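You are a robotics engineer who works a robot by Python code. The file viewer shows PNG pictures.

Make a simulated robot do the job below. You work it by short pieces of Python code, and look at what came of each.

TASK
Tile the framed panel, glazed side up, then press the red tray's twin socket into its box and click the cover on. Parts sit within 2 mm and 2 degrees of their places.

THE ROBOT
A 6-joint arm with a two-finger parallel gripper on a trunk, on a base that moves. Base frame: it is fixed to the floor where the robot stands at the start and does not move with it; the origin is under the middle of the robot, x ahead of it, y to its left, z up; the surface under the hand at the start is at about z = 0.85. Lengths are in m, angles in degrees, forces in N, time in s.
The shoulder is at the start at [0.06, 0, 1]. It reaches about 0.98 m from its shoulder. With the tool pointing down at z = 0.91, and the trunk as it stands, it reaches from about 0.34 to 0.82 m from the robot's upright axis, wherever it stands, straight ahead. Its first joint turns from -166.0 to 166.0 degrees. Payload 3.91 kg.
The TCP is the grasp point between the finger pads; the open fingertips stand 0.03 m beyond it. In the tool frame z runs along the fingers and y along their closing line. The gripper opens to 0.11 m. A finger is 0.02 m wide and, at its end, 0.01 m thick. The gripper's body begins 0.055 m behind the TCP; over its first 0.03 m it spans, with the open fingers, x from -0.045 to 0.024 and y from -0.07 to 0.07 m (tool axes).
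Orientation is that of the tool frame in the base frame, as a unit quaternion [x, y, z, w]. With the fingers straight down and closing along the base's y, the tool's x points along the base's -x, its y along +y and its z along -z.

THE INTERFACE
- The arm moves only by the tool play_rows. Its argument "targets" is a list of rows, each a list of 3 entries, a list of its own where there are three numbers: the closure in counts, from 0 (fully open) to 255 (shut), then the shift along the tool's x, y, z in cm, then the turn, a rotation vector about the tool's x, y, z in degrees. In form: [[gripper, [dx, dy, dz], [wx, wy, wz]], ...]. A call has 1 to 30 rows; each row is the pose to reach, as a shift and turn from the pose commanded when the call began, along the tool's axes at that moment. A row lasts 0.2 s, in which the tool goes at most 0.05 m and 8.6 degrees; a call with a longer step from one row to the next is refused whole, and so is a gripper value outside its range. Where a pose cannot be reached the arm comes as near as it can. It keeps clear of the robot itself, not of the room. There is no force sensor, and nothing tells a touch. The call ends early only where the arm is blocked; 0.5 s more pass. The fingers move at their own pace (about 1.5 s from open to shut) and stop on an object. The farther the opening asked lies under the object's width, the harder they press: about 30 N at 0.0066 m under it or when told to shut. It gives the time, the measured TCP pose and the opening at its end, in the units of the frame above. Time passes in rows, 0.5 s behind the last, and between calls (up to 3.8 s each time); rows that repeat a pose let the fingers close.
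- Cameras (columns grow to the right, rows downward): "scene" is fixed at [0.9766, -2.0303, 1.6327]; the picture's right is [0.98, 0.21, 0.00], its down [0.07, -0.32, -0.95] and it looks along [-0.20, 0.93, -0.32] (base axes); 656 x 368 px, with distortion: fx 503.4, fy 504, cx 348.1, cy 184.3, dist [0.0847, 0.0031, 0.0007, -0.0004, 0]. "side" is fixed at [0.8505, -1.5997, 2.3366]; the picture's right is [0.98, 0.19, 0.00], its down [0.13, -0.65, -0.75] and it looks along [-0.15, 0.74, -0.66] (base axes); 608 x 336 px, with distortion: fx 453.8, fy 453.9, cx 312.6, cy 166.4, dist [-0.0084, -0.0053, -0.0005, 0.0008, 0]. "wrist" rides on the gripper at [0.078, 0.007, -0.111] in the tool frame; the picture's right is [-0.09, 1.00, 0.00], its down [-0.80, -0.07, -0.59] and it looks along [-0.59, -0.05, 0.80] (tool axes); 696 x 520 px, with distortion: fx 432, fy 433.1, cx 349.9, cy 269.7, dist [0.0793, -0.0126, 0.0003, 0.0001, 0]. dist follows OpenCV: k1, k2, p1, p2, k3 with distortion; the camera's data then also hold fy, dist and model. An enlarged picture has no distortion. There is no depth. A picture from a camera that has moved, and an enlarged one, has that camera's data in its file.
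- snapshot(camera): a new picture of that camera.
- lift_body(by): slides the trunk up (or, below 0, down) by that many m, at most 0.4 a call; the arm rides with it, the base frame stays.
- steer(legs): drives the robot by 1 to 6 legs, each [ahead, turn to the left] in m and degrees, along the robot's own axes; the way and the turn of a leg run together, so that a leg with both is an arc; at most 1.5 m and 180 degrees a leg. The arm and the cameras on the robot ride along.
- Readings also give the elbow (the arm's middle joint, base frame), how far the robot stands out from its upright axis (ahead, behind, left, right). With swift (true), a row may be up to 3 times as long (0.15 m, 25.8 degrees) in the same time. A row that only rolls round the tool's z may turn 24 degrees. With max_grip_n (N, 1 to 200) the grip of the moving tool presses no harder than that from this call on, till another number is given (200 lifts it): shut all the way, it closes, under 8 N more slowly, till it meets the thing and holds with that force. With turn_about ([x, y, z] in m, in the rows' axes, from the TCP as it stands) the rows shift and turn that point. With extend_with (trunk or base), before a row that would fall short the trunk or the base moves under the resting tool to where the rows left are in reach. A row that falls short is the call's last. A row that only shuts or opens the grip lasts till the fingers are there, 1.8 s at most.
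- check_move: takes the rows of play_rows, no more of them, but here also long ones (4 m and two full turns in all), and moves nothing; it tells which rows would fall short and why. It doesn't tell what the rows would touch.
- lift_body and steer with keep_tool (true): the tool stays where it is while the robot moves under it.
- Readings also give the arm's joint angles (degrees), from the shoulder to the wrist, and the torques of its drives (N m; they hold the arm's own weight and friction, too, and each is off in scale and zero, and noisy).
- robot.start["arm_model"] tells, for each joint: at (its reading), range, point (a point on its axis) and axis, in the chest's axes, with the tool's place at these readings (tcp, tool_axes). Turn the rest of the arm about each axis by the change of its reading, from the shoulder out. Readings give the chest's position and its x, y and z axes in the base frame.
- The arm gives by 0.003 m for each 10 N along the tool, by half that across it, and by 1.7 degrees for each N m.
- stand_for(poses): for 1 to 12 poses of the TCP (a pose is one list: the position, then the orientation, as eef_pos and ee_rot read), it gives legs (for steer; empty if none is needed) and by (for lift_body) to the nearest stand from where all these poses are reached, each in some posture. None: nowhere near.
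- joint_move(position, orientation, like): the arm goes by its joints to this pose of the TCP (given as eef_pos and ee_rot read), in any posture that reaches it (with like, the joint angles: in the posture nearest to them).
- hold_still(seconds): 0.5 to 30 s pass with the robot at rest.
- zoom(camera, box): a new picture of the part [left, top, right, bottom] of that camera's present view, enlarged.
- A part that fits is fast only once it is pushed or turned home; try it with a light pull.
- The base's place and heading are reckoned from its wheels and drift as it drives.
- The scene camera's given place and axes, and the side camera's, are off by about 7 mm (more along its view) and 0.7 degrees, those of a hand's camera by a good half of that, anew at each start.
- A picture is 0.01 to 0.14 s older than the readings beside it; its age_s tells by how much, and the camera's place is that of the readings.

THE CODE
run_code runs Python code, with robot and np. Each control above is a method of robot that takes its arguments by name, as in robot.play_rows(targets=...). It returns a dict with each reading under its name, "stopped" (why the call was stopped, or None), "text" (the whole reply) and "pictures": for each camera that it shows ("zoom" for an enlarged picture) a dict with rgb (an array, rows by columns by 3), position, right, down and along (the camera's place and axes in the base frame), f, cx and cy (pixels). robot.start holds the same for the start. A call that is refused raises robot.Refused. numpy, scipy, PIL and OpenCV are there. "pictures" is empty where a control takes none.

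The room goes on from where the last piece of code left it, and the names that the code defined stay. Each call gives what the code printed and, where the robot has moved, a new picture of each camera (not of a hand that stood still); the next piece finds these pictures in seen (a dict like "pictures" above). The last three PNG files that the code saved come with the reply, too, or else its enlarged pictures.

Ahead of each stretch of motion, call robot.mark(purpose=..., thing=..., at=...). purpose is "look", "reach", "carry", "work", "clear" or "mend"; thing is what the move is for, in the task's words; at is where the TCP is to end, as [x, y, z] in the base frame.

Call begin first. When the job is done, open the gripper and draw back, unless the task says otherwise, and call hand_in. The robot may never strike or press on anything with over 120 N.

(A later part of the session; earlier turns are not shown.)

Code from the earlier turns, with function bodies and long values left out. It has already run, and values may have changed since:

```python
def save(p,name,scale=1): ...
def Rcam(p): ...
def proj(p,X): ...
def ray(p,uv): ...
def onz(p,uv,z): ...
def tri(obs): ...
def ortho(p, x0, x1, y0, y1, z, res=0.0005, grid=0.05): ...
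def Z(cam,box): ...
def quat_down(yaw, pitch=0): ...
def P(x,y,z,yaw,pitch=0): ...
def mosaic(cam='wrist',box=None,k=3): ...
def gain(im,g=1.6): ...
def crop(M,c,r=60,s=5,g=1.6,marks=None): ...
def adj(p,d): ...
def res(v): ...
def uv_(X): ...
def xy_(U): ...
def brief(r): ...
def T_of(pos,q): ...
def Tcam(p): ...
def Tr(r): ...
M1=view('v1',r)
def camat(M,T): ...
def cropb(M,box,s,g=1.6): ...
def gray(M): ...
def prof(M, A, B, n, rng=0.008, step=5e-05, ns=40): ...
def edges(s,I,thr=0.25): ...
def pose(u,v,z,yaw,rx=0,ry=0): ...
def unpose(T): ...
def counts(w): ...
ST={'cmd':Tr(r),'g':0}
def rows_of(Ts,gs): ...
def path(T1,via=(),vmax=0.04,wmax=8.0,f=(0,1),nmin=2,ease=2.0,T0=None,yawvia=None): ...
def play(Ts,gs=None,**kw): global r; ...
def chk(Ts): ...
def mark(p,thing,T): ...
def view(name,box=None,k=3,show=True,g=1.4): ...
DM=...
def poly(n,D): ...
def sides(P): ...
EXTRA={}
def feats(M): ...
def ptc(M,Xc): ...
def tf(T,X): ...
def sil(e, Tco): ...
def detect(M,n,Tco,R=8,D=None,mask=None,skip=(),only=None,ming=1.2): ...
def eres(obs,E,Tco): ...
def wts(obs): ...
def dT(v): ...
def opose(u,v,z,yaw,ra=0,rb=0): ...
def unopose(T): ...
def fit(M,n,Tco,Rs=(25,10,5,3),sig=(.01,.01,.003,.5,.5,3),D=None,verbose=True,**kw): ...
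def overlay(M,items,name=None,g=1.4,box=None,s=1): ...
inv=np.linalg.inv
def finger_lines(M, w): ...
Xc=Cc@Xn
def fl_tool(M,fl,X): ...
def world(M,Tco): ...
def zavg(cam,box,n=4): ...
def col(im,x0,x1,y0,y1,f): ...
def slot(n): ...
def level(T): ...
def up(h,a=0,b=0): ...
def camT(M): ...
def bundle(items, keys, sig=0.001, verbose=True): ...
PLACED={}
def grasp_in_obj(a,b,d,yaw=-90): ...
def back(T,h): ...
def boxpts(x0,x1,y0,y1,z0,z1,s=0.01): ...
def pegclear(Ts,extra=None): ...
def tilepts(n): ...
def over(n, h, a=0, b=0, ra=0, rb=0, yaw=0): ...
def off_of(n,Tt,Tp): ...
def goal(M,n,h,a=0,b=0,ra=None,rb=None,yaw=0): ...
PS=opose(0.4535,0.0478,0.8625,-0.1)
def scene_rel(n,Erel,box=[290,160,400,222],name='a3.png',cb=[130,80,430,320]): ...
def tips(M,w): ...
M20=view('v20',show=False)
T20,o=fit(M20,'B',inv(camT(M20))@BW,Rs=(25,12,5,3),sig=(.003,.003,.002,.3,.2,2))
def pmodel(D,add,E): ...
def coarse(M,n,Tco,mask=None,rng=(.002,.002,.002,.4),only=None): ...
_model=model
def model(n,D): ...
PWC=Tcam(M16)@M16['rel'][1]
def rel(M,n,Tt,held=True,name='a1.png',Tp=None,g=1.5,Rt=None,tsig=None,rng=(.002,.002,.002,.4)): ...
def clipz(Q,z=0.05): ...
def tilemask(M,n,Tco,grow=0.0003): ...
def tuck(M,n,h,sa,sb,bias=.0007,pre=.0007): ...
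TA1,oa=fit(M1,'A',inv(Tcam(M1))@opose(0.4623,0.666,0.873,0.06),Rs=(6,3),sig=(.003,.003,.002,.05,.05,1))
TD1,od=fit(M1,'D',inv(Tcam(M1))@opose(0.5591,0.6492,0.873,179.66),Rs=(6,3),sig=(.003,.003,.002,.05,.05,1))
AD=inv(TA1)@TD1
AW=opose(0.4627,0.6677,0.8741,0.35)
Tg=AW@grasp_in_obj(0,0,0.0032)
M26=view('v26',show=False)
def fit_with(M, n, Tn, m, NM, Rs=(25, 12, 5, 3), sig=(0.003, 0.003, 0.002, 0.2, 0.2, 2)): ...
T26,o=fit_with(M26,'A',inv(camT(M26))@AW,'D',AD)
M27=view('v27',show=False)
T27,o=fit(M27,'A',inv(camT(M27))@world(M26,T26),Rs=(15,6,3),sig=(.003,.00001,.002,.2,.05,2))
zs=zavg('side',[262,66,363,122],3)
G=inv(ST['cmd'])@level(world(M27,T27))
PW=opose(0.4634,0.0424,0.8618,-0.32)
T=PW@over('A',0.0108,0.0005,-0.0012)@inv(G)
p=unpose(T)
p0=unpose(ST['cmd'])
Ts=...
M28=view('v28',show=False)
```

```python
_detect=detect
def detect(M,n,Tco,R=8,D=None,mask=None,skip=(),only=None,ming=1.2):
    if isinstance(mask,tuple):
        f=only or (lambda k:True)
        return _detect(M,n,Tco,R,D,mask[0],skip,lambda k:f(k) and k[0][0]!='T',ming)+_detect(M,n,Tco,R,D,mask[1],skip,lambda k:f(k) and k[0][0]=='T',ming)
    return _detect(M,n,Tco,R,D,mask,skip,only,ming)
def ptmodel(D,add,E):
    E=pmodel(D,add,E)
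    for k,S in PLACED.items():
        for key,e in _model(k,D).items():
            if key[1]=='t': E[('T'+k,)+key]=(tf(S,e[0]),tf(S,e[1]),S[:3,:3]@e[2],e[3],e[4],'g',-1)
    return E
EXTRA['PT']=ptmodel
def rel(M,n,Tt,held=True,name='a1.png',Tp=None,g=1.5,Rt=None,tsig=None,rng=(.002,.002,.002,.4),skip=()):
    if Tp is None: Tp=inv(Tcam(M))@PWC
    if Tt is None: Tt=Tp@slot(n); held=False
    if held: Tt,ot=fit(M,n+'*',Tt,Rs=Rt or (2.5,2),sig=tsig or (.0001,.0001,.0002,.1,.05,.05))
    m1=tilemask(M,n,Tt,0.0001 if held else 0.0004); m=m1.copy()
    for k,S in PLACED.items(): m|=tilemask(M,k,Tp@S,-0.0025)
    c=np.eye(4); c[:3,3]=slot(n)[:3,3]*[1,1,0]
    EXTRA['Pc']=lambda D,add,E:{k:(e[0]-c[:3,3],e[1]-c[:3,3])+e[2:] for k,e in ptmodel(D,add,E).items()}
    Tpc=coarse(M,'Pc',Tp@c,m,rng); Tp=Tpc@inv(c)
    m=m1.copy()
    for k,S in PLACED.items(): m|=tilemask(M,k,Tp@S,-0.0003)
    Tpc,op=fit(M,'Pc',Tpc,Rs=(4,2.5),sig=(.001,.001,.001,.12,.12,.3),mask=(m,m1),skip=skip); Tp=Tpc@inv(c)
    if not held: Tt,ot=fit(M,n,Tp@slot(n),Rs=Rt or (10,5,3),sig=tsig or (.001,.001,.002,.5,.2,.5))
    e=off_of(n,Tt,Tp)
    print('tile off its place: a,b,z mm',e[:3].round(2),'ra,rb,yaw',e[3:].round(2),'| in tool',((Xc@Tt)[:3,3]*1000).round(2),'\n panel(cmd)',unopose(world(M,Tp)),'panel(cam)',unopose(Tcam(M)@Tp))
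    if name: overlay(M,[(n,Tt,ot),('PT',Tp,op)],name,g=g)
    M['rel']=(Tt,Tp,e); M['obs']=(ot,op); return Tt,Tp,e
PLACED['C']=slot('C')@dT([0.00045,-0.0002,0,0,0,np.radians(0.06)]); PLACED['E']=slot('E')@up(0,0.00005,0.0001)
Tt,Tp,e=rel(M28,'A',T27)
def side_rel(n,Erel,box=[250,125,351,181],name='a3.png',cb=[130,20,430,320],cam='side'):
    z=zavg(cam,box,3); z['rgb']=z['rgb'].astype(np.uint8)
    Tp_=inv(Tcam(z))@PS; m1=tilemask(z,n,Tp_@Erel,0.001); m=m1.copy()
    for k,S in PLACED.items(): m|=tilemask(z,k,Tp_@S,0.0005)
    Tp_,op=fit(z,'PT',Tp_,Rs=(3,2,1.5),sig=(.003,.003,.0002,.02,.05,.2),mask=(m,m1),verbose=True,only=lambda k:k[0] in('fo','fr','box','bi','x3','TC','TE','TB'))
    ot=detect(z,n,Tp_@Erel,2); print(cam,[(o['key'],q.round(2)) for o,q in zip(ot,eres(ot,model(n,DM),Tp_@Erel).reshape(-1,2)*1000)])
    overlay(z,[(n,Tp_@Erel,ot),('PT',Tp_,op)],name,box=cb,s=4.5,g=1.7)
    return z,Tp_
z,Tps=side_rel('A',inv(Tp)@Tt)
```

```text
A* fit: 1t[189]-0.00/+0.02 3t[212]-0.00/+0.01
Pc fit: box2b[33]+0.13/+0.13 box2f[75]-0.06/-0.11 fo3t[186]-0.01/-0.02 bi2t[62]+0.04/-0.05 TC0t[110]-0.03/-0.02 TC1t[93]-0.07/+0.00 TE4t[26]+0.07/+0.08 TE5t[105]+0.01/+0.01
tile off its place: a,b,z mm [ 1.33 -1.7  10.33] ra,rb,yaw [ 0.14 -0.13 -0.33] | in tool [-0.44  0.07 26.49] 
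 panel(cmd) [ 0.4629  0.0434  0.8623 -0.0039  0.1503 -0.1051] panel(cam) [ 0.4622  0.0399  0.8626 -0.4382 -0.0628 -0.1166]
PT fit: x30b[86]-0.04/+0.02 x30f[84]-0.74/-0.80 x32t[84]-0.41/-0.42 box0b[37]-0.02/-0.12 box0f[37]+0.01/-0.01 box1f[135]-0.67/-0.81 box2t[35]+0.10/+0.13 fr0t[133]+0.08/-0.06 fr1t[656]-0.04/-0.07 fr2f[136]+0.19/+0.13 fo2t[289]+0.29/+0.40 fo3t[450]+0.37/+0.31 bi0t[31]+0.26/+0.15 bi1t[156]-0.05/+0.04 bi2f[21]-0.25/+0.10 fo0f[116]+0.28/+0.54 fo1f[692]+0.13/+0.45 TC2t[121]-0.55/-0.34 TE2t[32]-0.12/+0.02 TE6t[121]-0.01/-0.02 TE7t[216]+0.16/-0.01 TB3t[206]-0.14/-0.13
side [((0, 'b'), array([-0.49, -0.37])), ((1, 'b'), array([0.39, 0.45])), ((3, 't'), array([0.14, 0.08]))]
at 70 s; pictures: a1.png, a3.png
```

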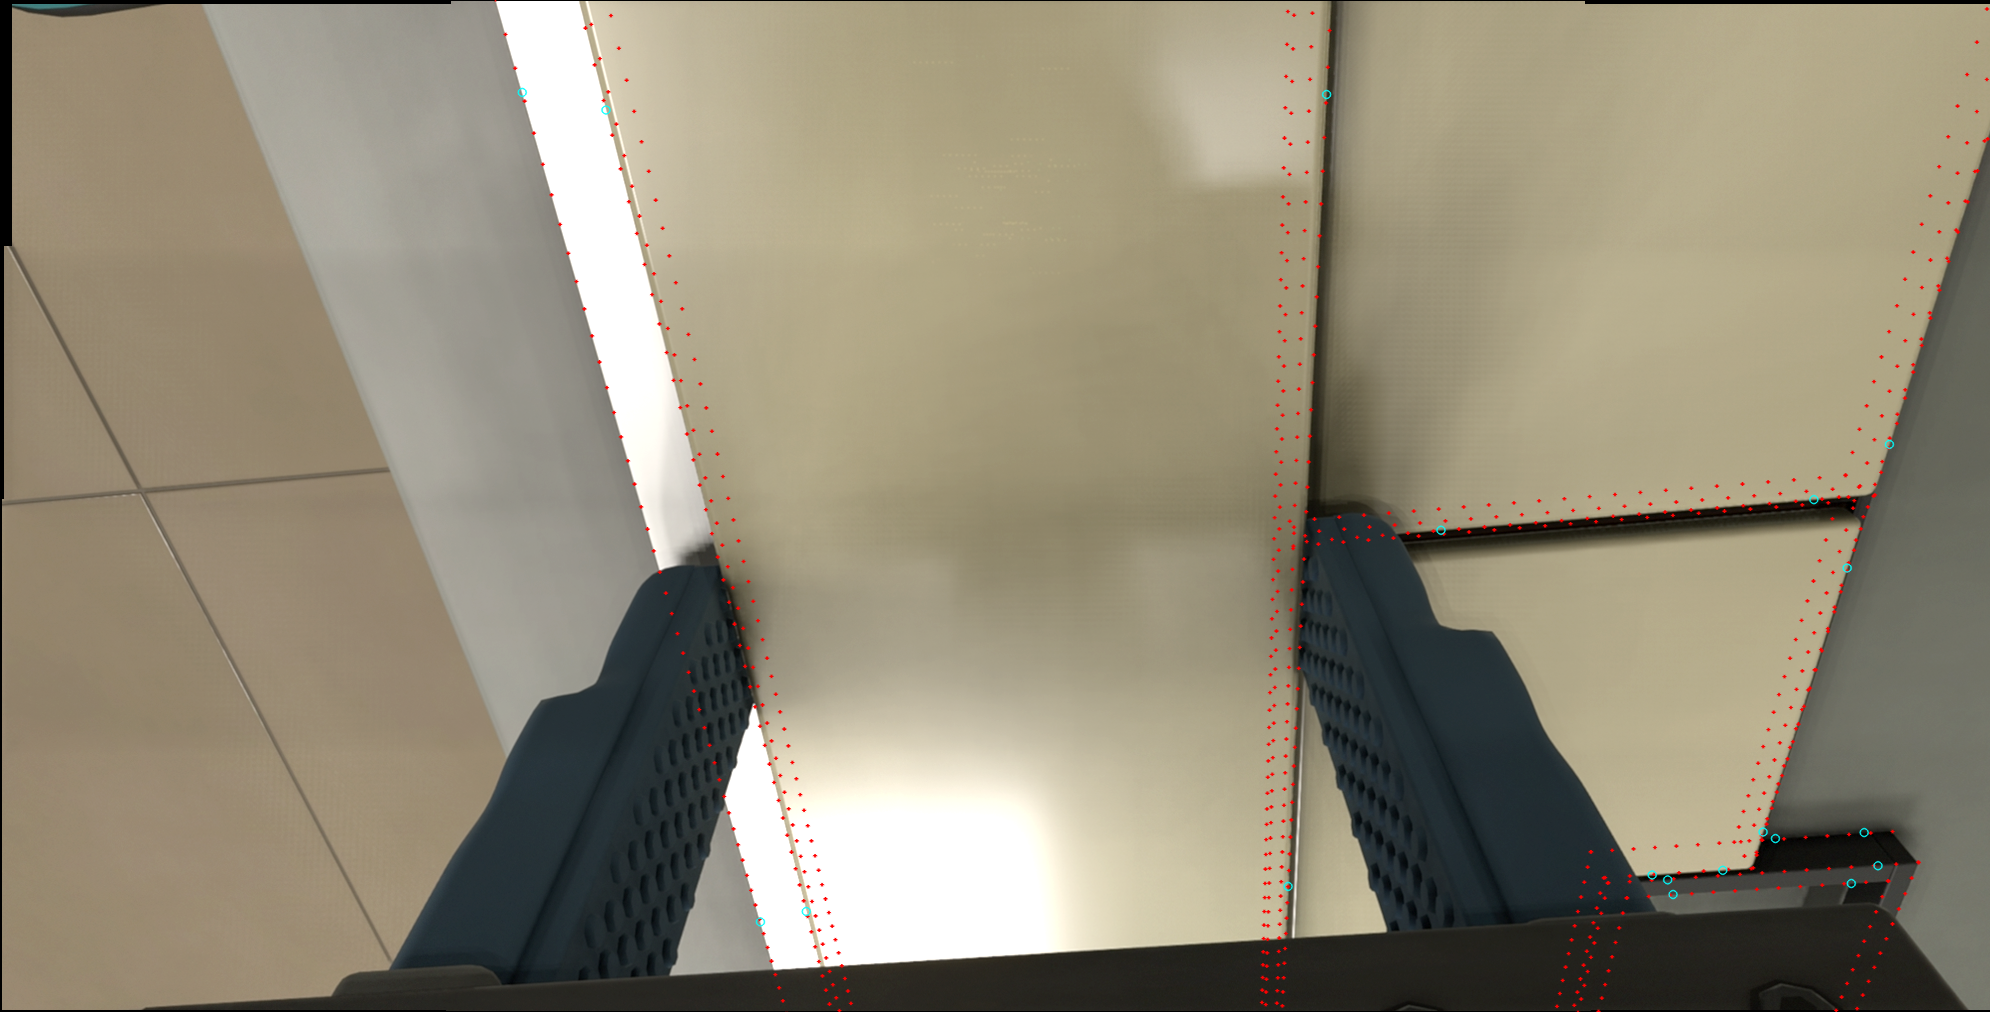

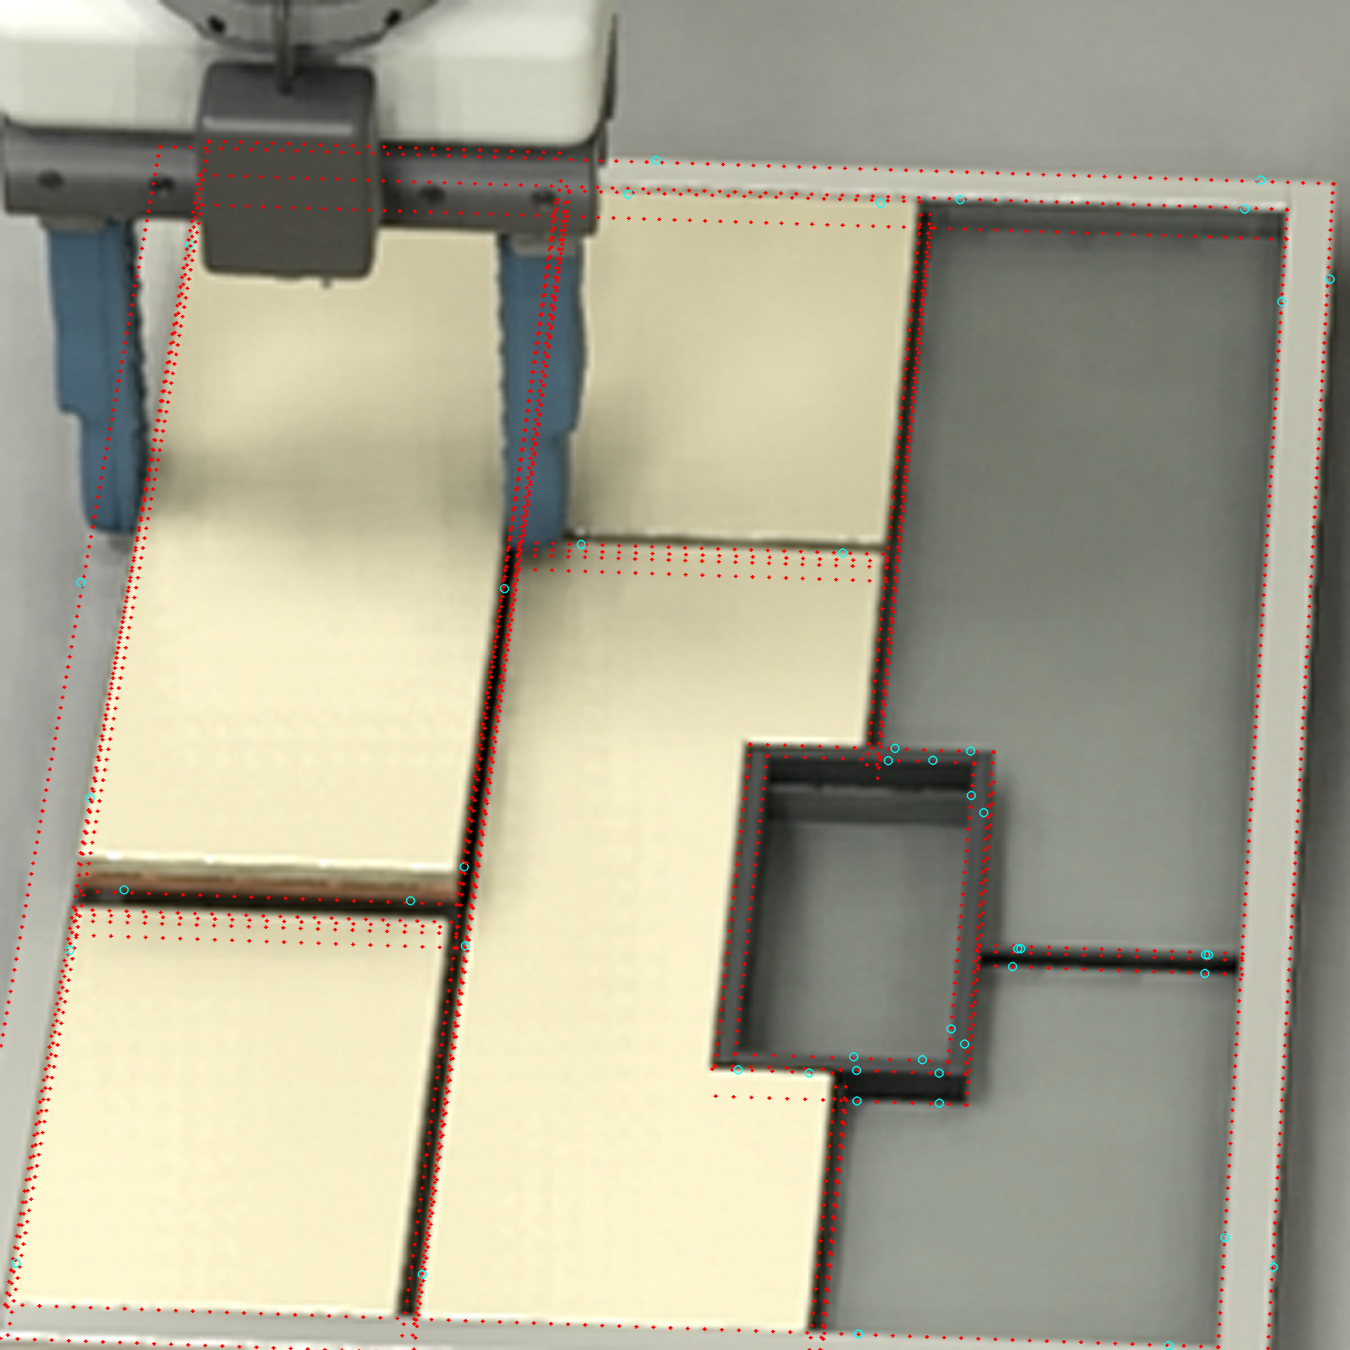

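```python
def tuck(M,n,h,ent,fin,yaw=0):
    e=M['rel'][2]; a0,b0,h0=e[:3]/1000; ent=np.array(ent)/1000; fin=np.array(fin)/1000; s0=np.array([a0,b0])
    way=[(h0-.15*(h0-h),.4*s0+.6*ent),(h0-.58*(h0-h),ent),(h+.0004,ent*.85+fin*.15),(h,ent*.25+fin*.75),(h,fin)]
    return [goal(M,n,h_,*ab,yaw=e[5]*k+yaw*(1-k)) for (h_,ab),k in zip(way,(.3,0,0,0,0))]
Ts=tuck(M28,'A',0.0052,(0.9,-1.5),(-0.6,0.5)); mark('carry','long plain tile',Ts[-1])
play(Ts)
M29=view('v29',show=False)
Tt,Tp,e=rel(M29,'A',Tt); print(tips(M29,.0693))
z,Tps=side_rel('A',inv(Tp)@Tt)
```

```text
cmd  [  0.3892   0.1003   0.9015 -90.037   -0.0013  -0.001 ]
read [  0.3915   0.097    0.9025 -90.244    0.0118  -0.1616] w 0.0693 t 71.3
q [43.5, 17.0, 0.0, 124.0, -0.3, 38.8, 48.8] tau [-1.73, -12.48, 0.08, -5.02, 0.17, 0.18, -0.11] chest [-0.0376, 0.3704, 1.0001]
v29 cam in tool [ 0.0802  0.0039 -0.112 ] [-27.618  -30.1545  91.3707] tool by cam [  0.3886   0.099    0.9036 -90.0657   0.0129  -0.2146]
A* fit: 1t[191]+0.00/+0.01 3t[210]+0.01/-0.00
Pc fit: r11t[99]+0.09/+0.03 r13f[119]+0.09/+0.03 fo3t[173]-0.01/+0.01 TC0t[55]+0.01/-0.01
tile off its place: a,b,z mm [-1.65 -1.22  1.79] ra,rb,yaw [ 0.02 -0.16  0.05] | in tool [-0.44  0.08 26.46] 
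 panel(cmd) [ 0.4639  0.045   0.8656 -0.0553  0.273  -0.0718] panel(cam) [ 0.462   0.0426  0.8651 -0.354   0.0593 -0.0587]
[[-110.41   55.2     5.8 ]
 [-119.41   55.19    5.81]
 [ -39.11   55.22    5.71]
 [ -30.11   55.22    5.7 ]]
PT fit: x30b[87]-0.04/+0.01 x30f[84]-0.77/-0.80 x32t[83]-0.41/-0.40 box0b[37]-0.02/-0.12 box0f[37]+0.02/-0.00 box1f[138]-0.59/-0.80 box2t[35]+0.09/+0.16 fr0t[134]+0.09/-0.05 fr1t[656]-0.03/-0.10 fr2f[136]+0.19/+0.13 fo2t[291]+0.23/+0.49 fo3t[451]+0.40/+0.30 bi0t[31]+0.24/+0.15 bi1t[155]-0.05/+0.04 bi2f[22]-0.29/+0.12 fo0f[115]+0.31/+0.54 fo1f[693]+0.12/+0.48 TC2t[123]-0.58/-0.34 TE2t[32]-0.12/+0.01 TE6t[124]-0.03/+0.00 TE7t[198]+0.12/+0.00 TB3t[200]-0.14/-0.12
side [((1, 'b'), array([0.57, 0.65])), ((2, 't'), array([1.11, 1.39])), ((3, 't'), array([-0.43, -0.49]))]
at 71 s; pictures: scene, wrist, side, a1.png, a3.png
```

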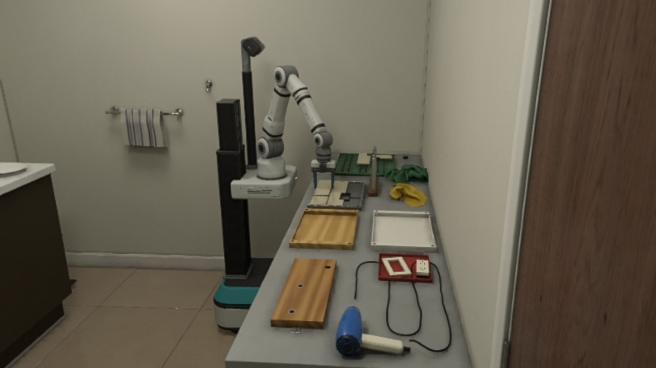

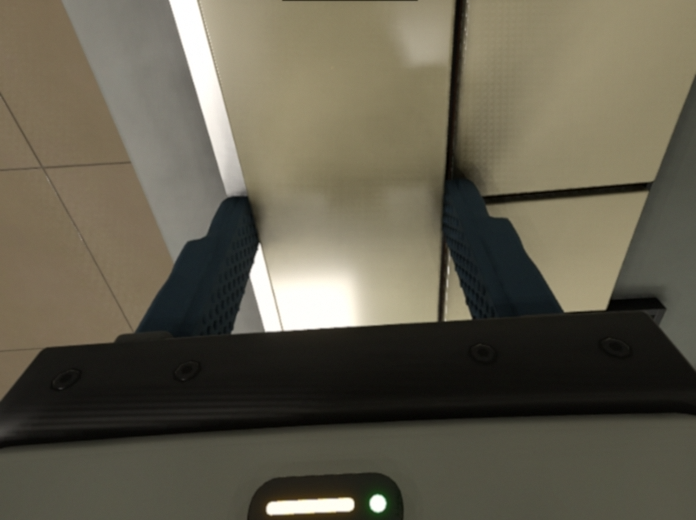

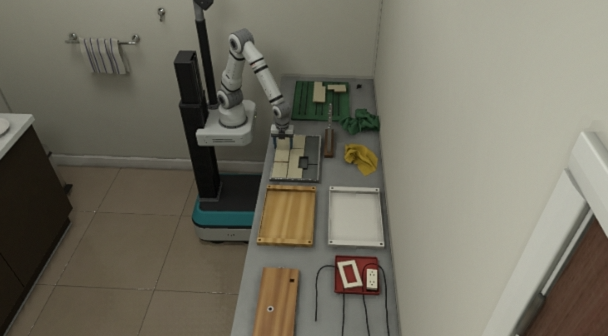

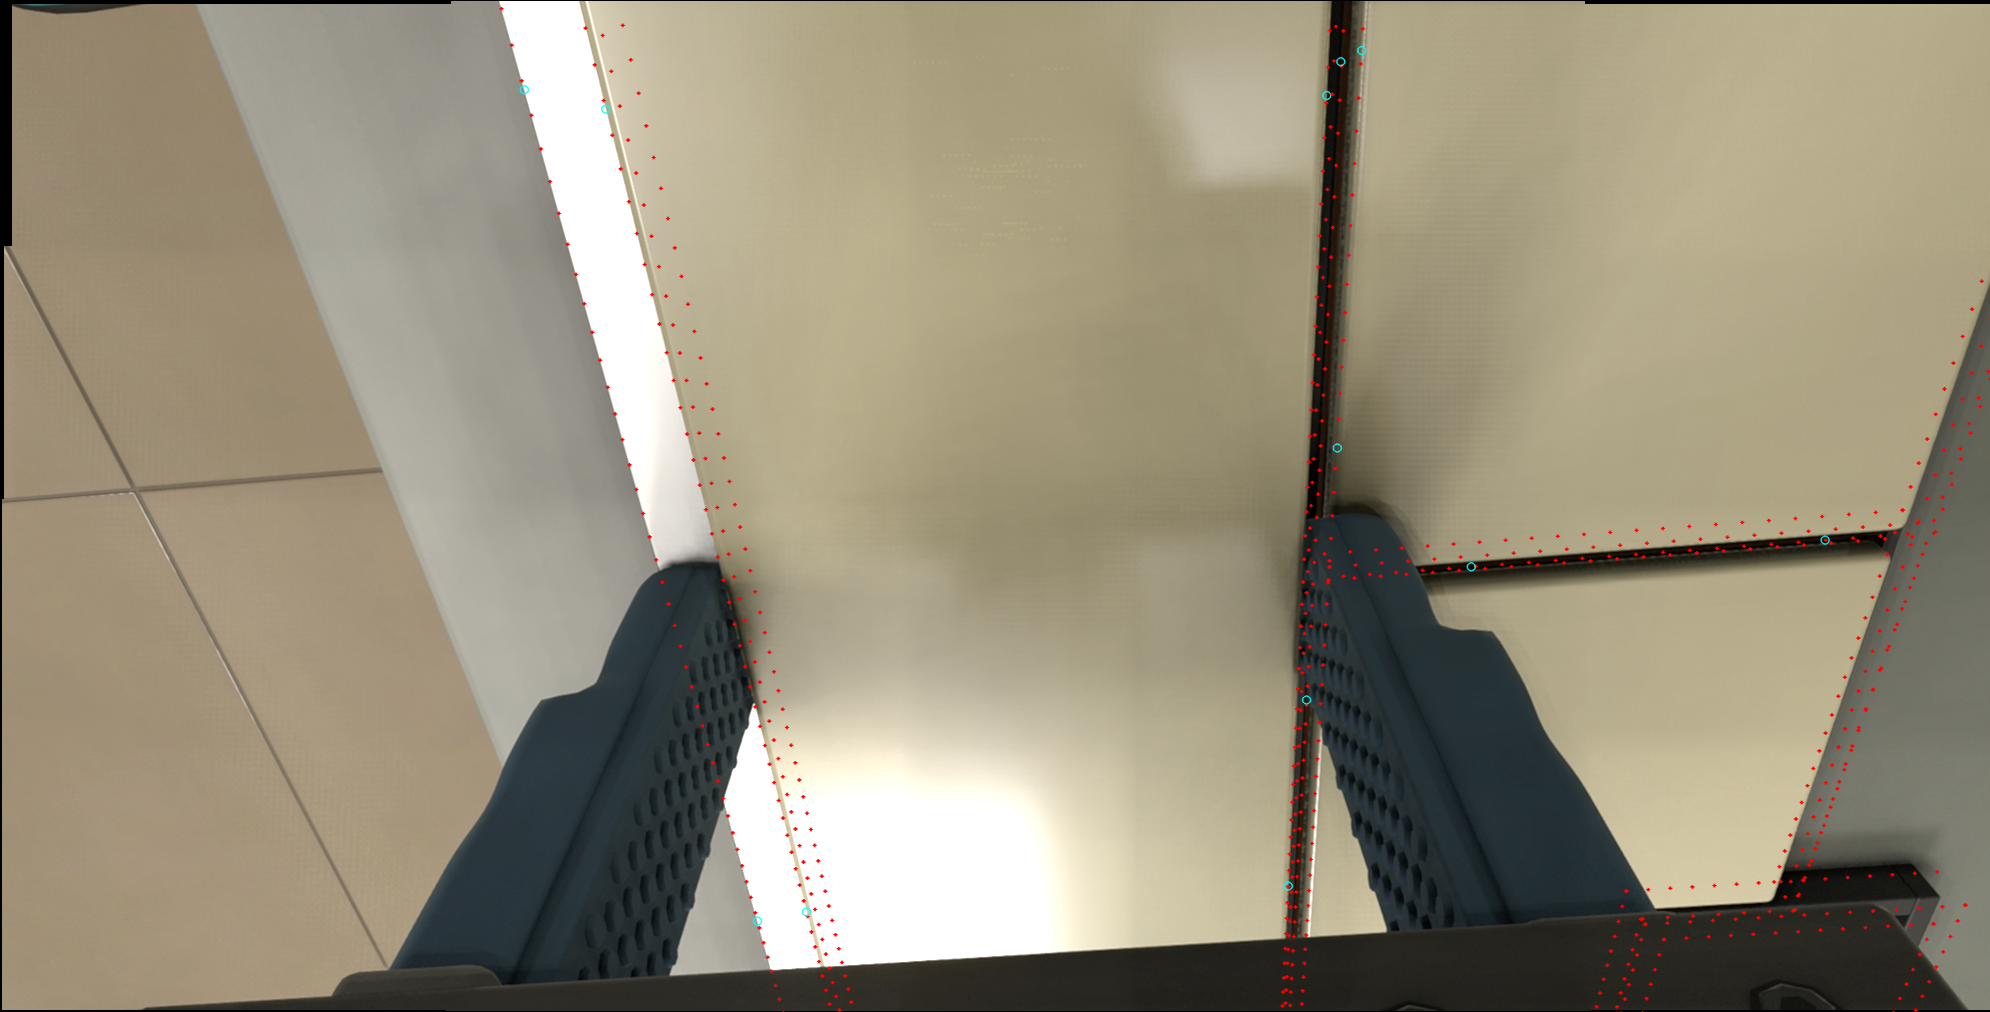

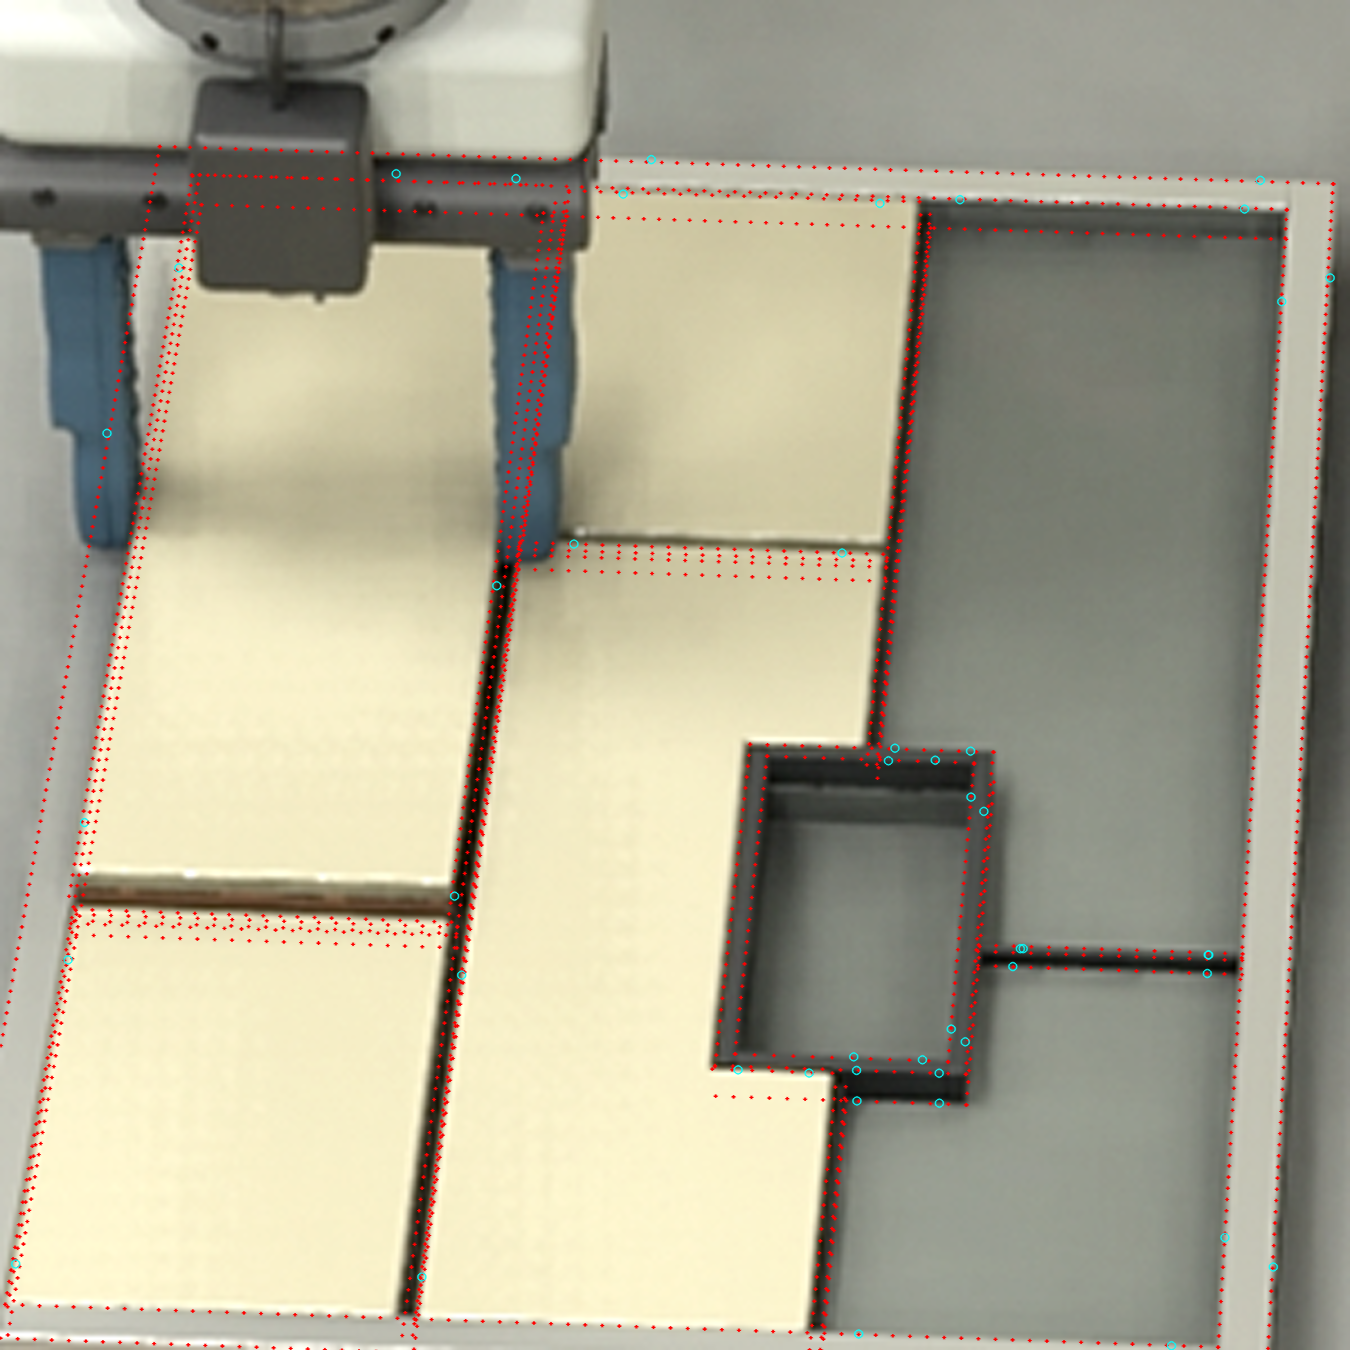

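```python
_pt=ptmodel
HIDE={'r1','x2','x1'}
def ptmodel(D,add,E): return {k:e for k,e in _pt(D,add,E).items() if k[0] not in HIDE and not (k[0] in('r2a','r2b') and k[1]==3)}
EXTRA['PT']=ptmodel
Tt,Tp,e=rel(M29,'A',Tt,Tp=inv(camT(M29))@world(M28,M28['rel'][1]),skip=('r2b',)); print(tips(M29,.0693))
z,Tps=side_rel('A',inv(Tp)@Tt)
```

```text
A* fit: 1t[191]-0.00/+0.01 3t[210]+0.01/-0.00
Pc fit: box2b[32]+0.03/+0.03 fo3t[177]-0.01/+0.02 TC0t[111]+0.01/+0.04 TC1t[70]-0.05/+0.01 TE5t[104]+0.02/+0.03
tile off its place: a,b,z mm [-0.42  0.02  5.3 ] ra,rb,yaw [ 0.11 -0.19  0.02] | in tool [-0.44  0.09 26.45] 
 panel(cmd) [ 0.4627  0.0438  0.8621 -0.0203  0.1915 -0.0424] panel(cam) [ 0.4608  0.0414  0.8616 -0.319  -0.0222 -0.0292]
[[-109.18   56.45    9.28]
 [-118.18   56.45    9.28]
 [ -37.88   56.42    9.23]
 [ -28.88   56.42    9.22]]
PT fit: x30b[86]-0.04/+0.01 x30f[84]-0.75/-0.81 x32t[85]-0.39/-0.44 box0b[37]-0.02/-0.12 box0f[37]+0.00/-0.00 box1f[135]-0.62/-0.77 box2t[35]+0.10/+0.12 fr0t[133]+0.07/-0.04 fr1t[657]-0.03/-0.10 fr2f[136]+0.19/+0.13 fo2t[291]+0.23/+0.49 fo3t[451]+0.35/+0.32 bi0t[31]+0.23/+0.14 bi1t[156]-0.05/+0.04 bi2f[20]-0.26/+0.13 fo0f[115]+0.30/+0.54 fo1f[692]+0.12/+0.48 TC2t[123]-0.58/-0.33 TE2t[32]-0.13/+0.01 TE6t[124]-0.02/+0.00 TE7t[209]+0.13/-0.00 TB3t[206]-0.14/-0.12
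side [((0, 'b'), array([-0.72, -0.51])), ((1, 'b'), array([ 0.05, -0.14])), ((3, 't'), array([0.19, 0.07]))]
at 71 s; pictures: a1.png, a3.png
```

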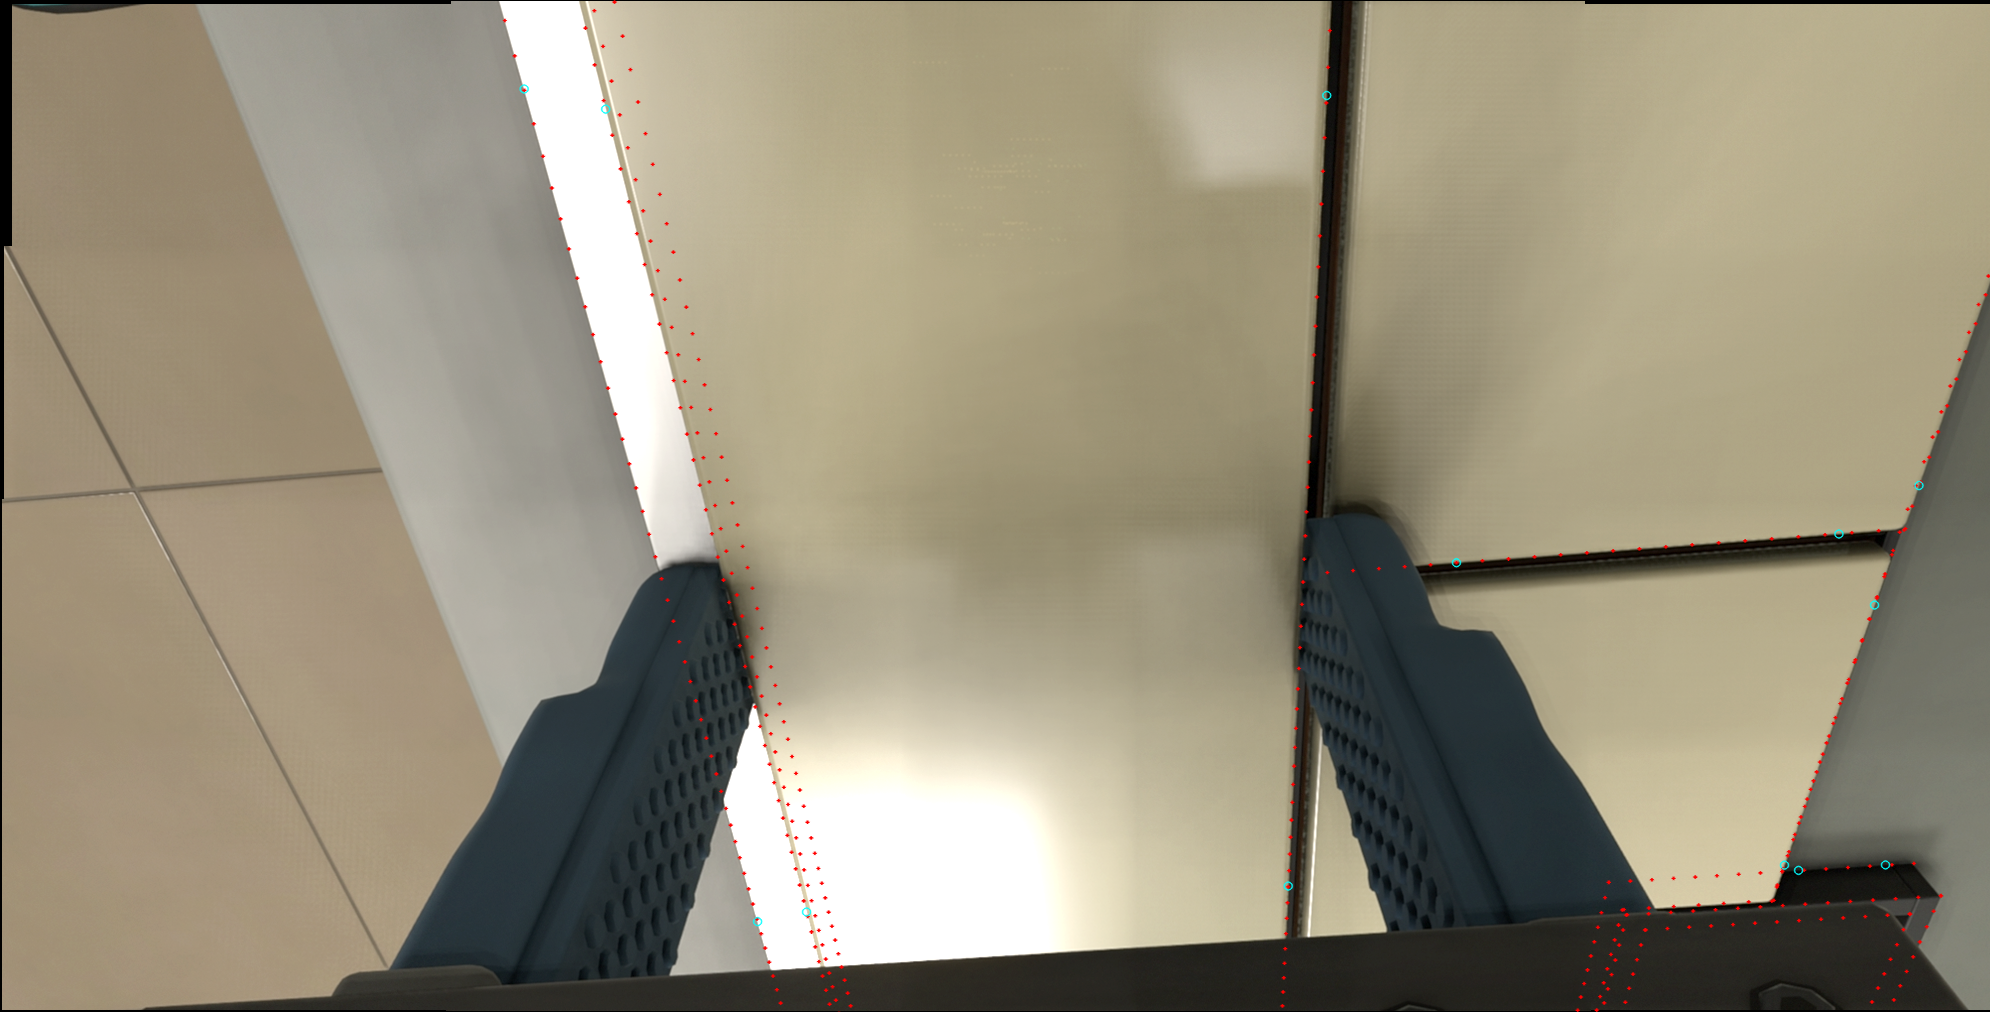

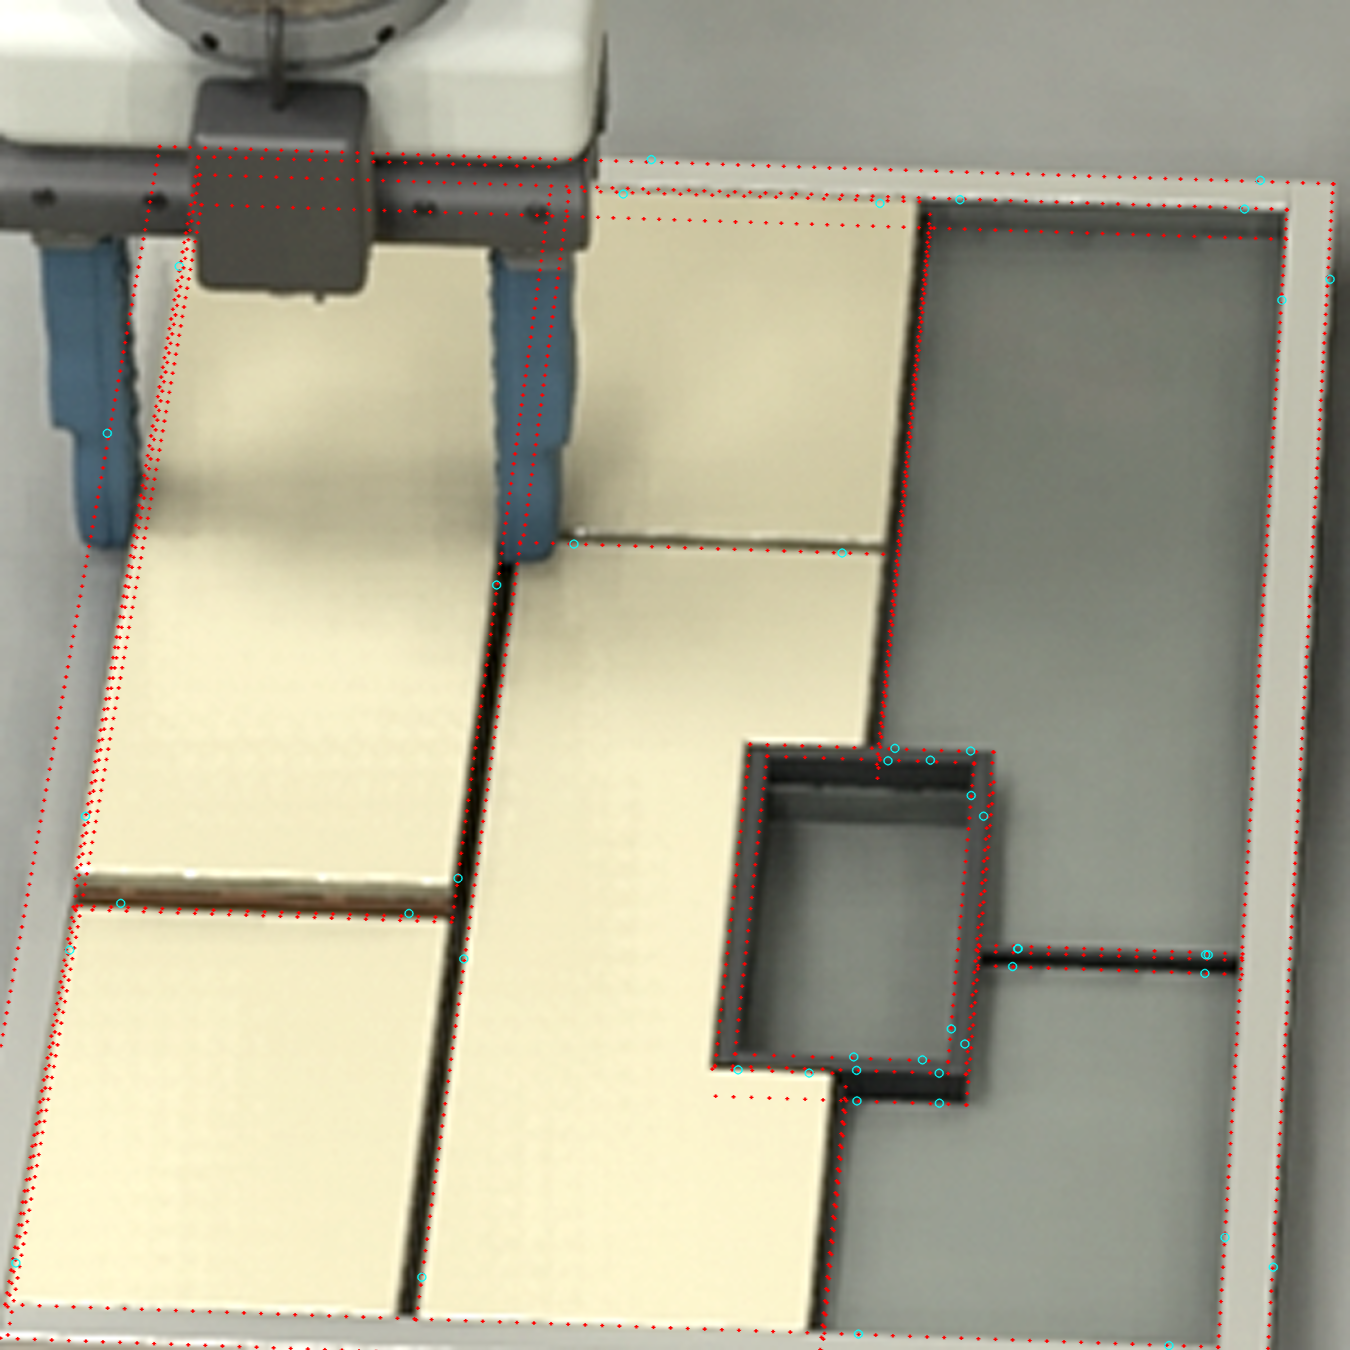

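```python
mark('clear','long plain tile',ST['cmd'])
play([ST['cmd']],counts(0.086))
M30=view('v30',show=False)
Tt,Tp,e=rel(M30,'A',None,Tp=M29['rel'][1],skip=('r2b',),Rt=(6,4,3),tsig=(.001,.0001,.002,.3,.2,.5))
z,Tps=scene_rel('A',slot('A'),cb=[60,60,360,300])
```

```text
cmd  [  0.3892   0.1003   0.9015 -90.037   -0.0013  -0.001 ]
read [  0.389    0.0986   0.9018 -90.244   -0.0631  -0.2482] w 0.0853 t 72.1
q [43.4, 17.0, 0.0, 124.1, -0.4, 38.7, 49.0] tau [-0.08, -11.67, 0.11, -5.23, 0.04, -0.03, -0.14] chest [-0.0377, 0.3706, 1.0002]
v30 cam in tool [ 0.0789  0.0087 -0.1142] [-27.5898 -30.2694  91.4326] tool by cam [  0.3907   0.0993   0.9052 -90.1611   0.0018  -0.3481]
Pc fit: box2b[33]+0.02/+0.03 fo3t[211]+0.00/+0.01 TC0t[95]-0.00/+0.04 TC1t[72]-0.05/+0.02 TE5t[104]+0.01/+0.02
A fit: 1t[244]-0.02/+0.02 3t[190]+0.01/-0.02
tile off its place: a,b,z mm [ 0.06  0.04 -1.37] ra,rb,yaw [ 0.27 -0.   -0.15] | in tool [-1.44  0.55 33.15] 
 panel(cmd) [ 0.4627  0.0428  0.8619 -0.0224  0.2879  0.0022] panel(cam) [ 0.4627  0.0404  0.8632 -0.4165 -0.0593  0.0037]
at 72 s; pictures: scene, wrist, side, a1.png, a3.png
```

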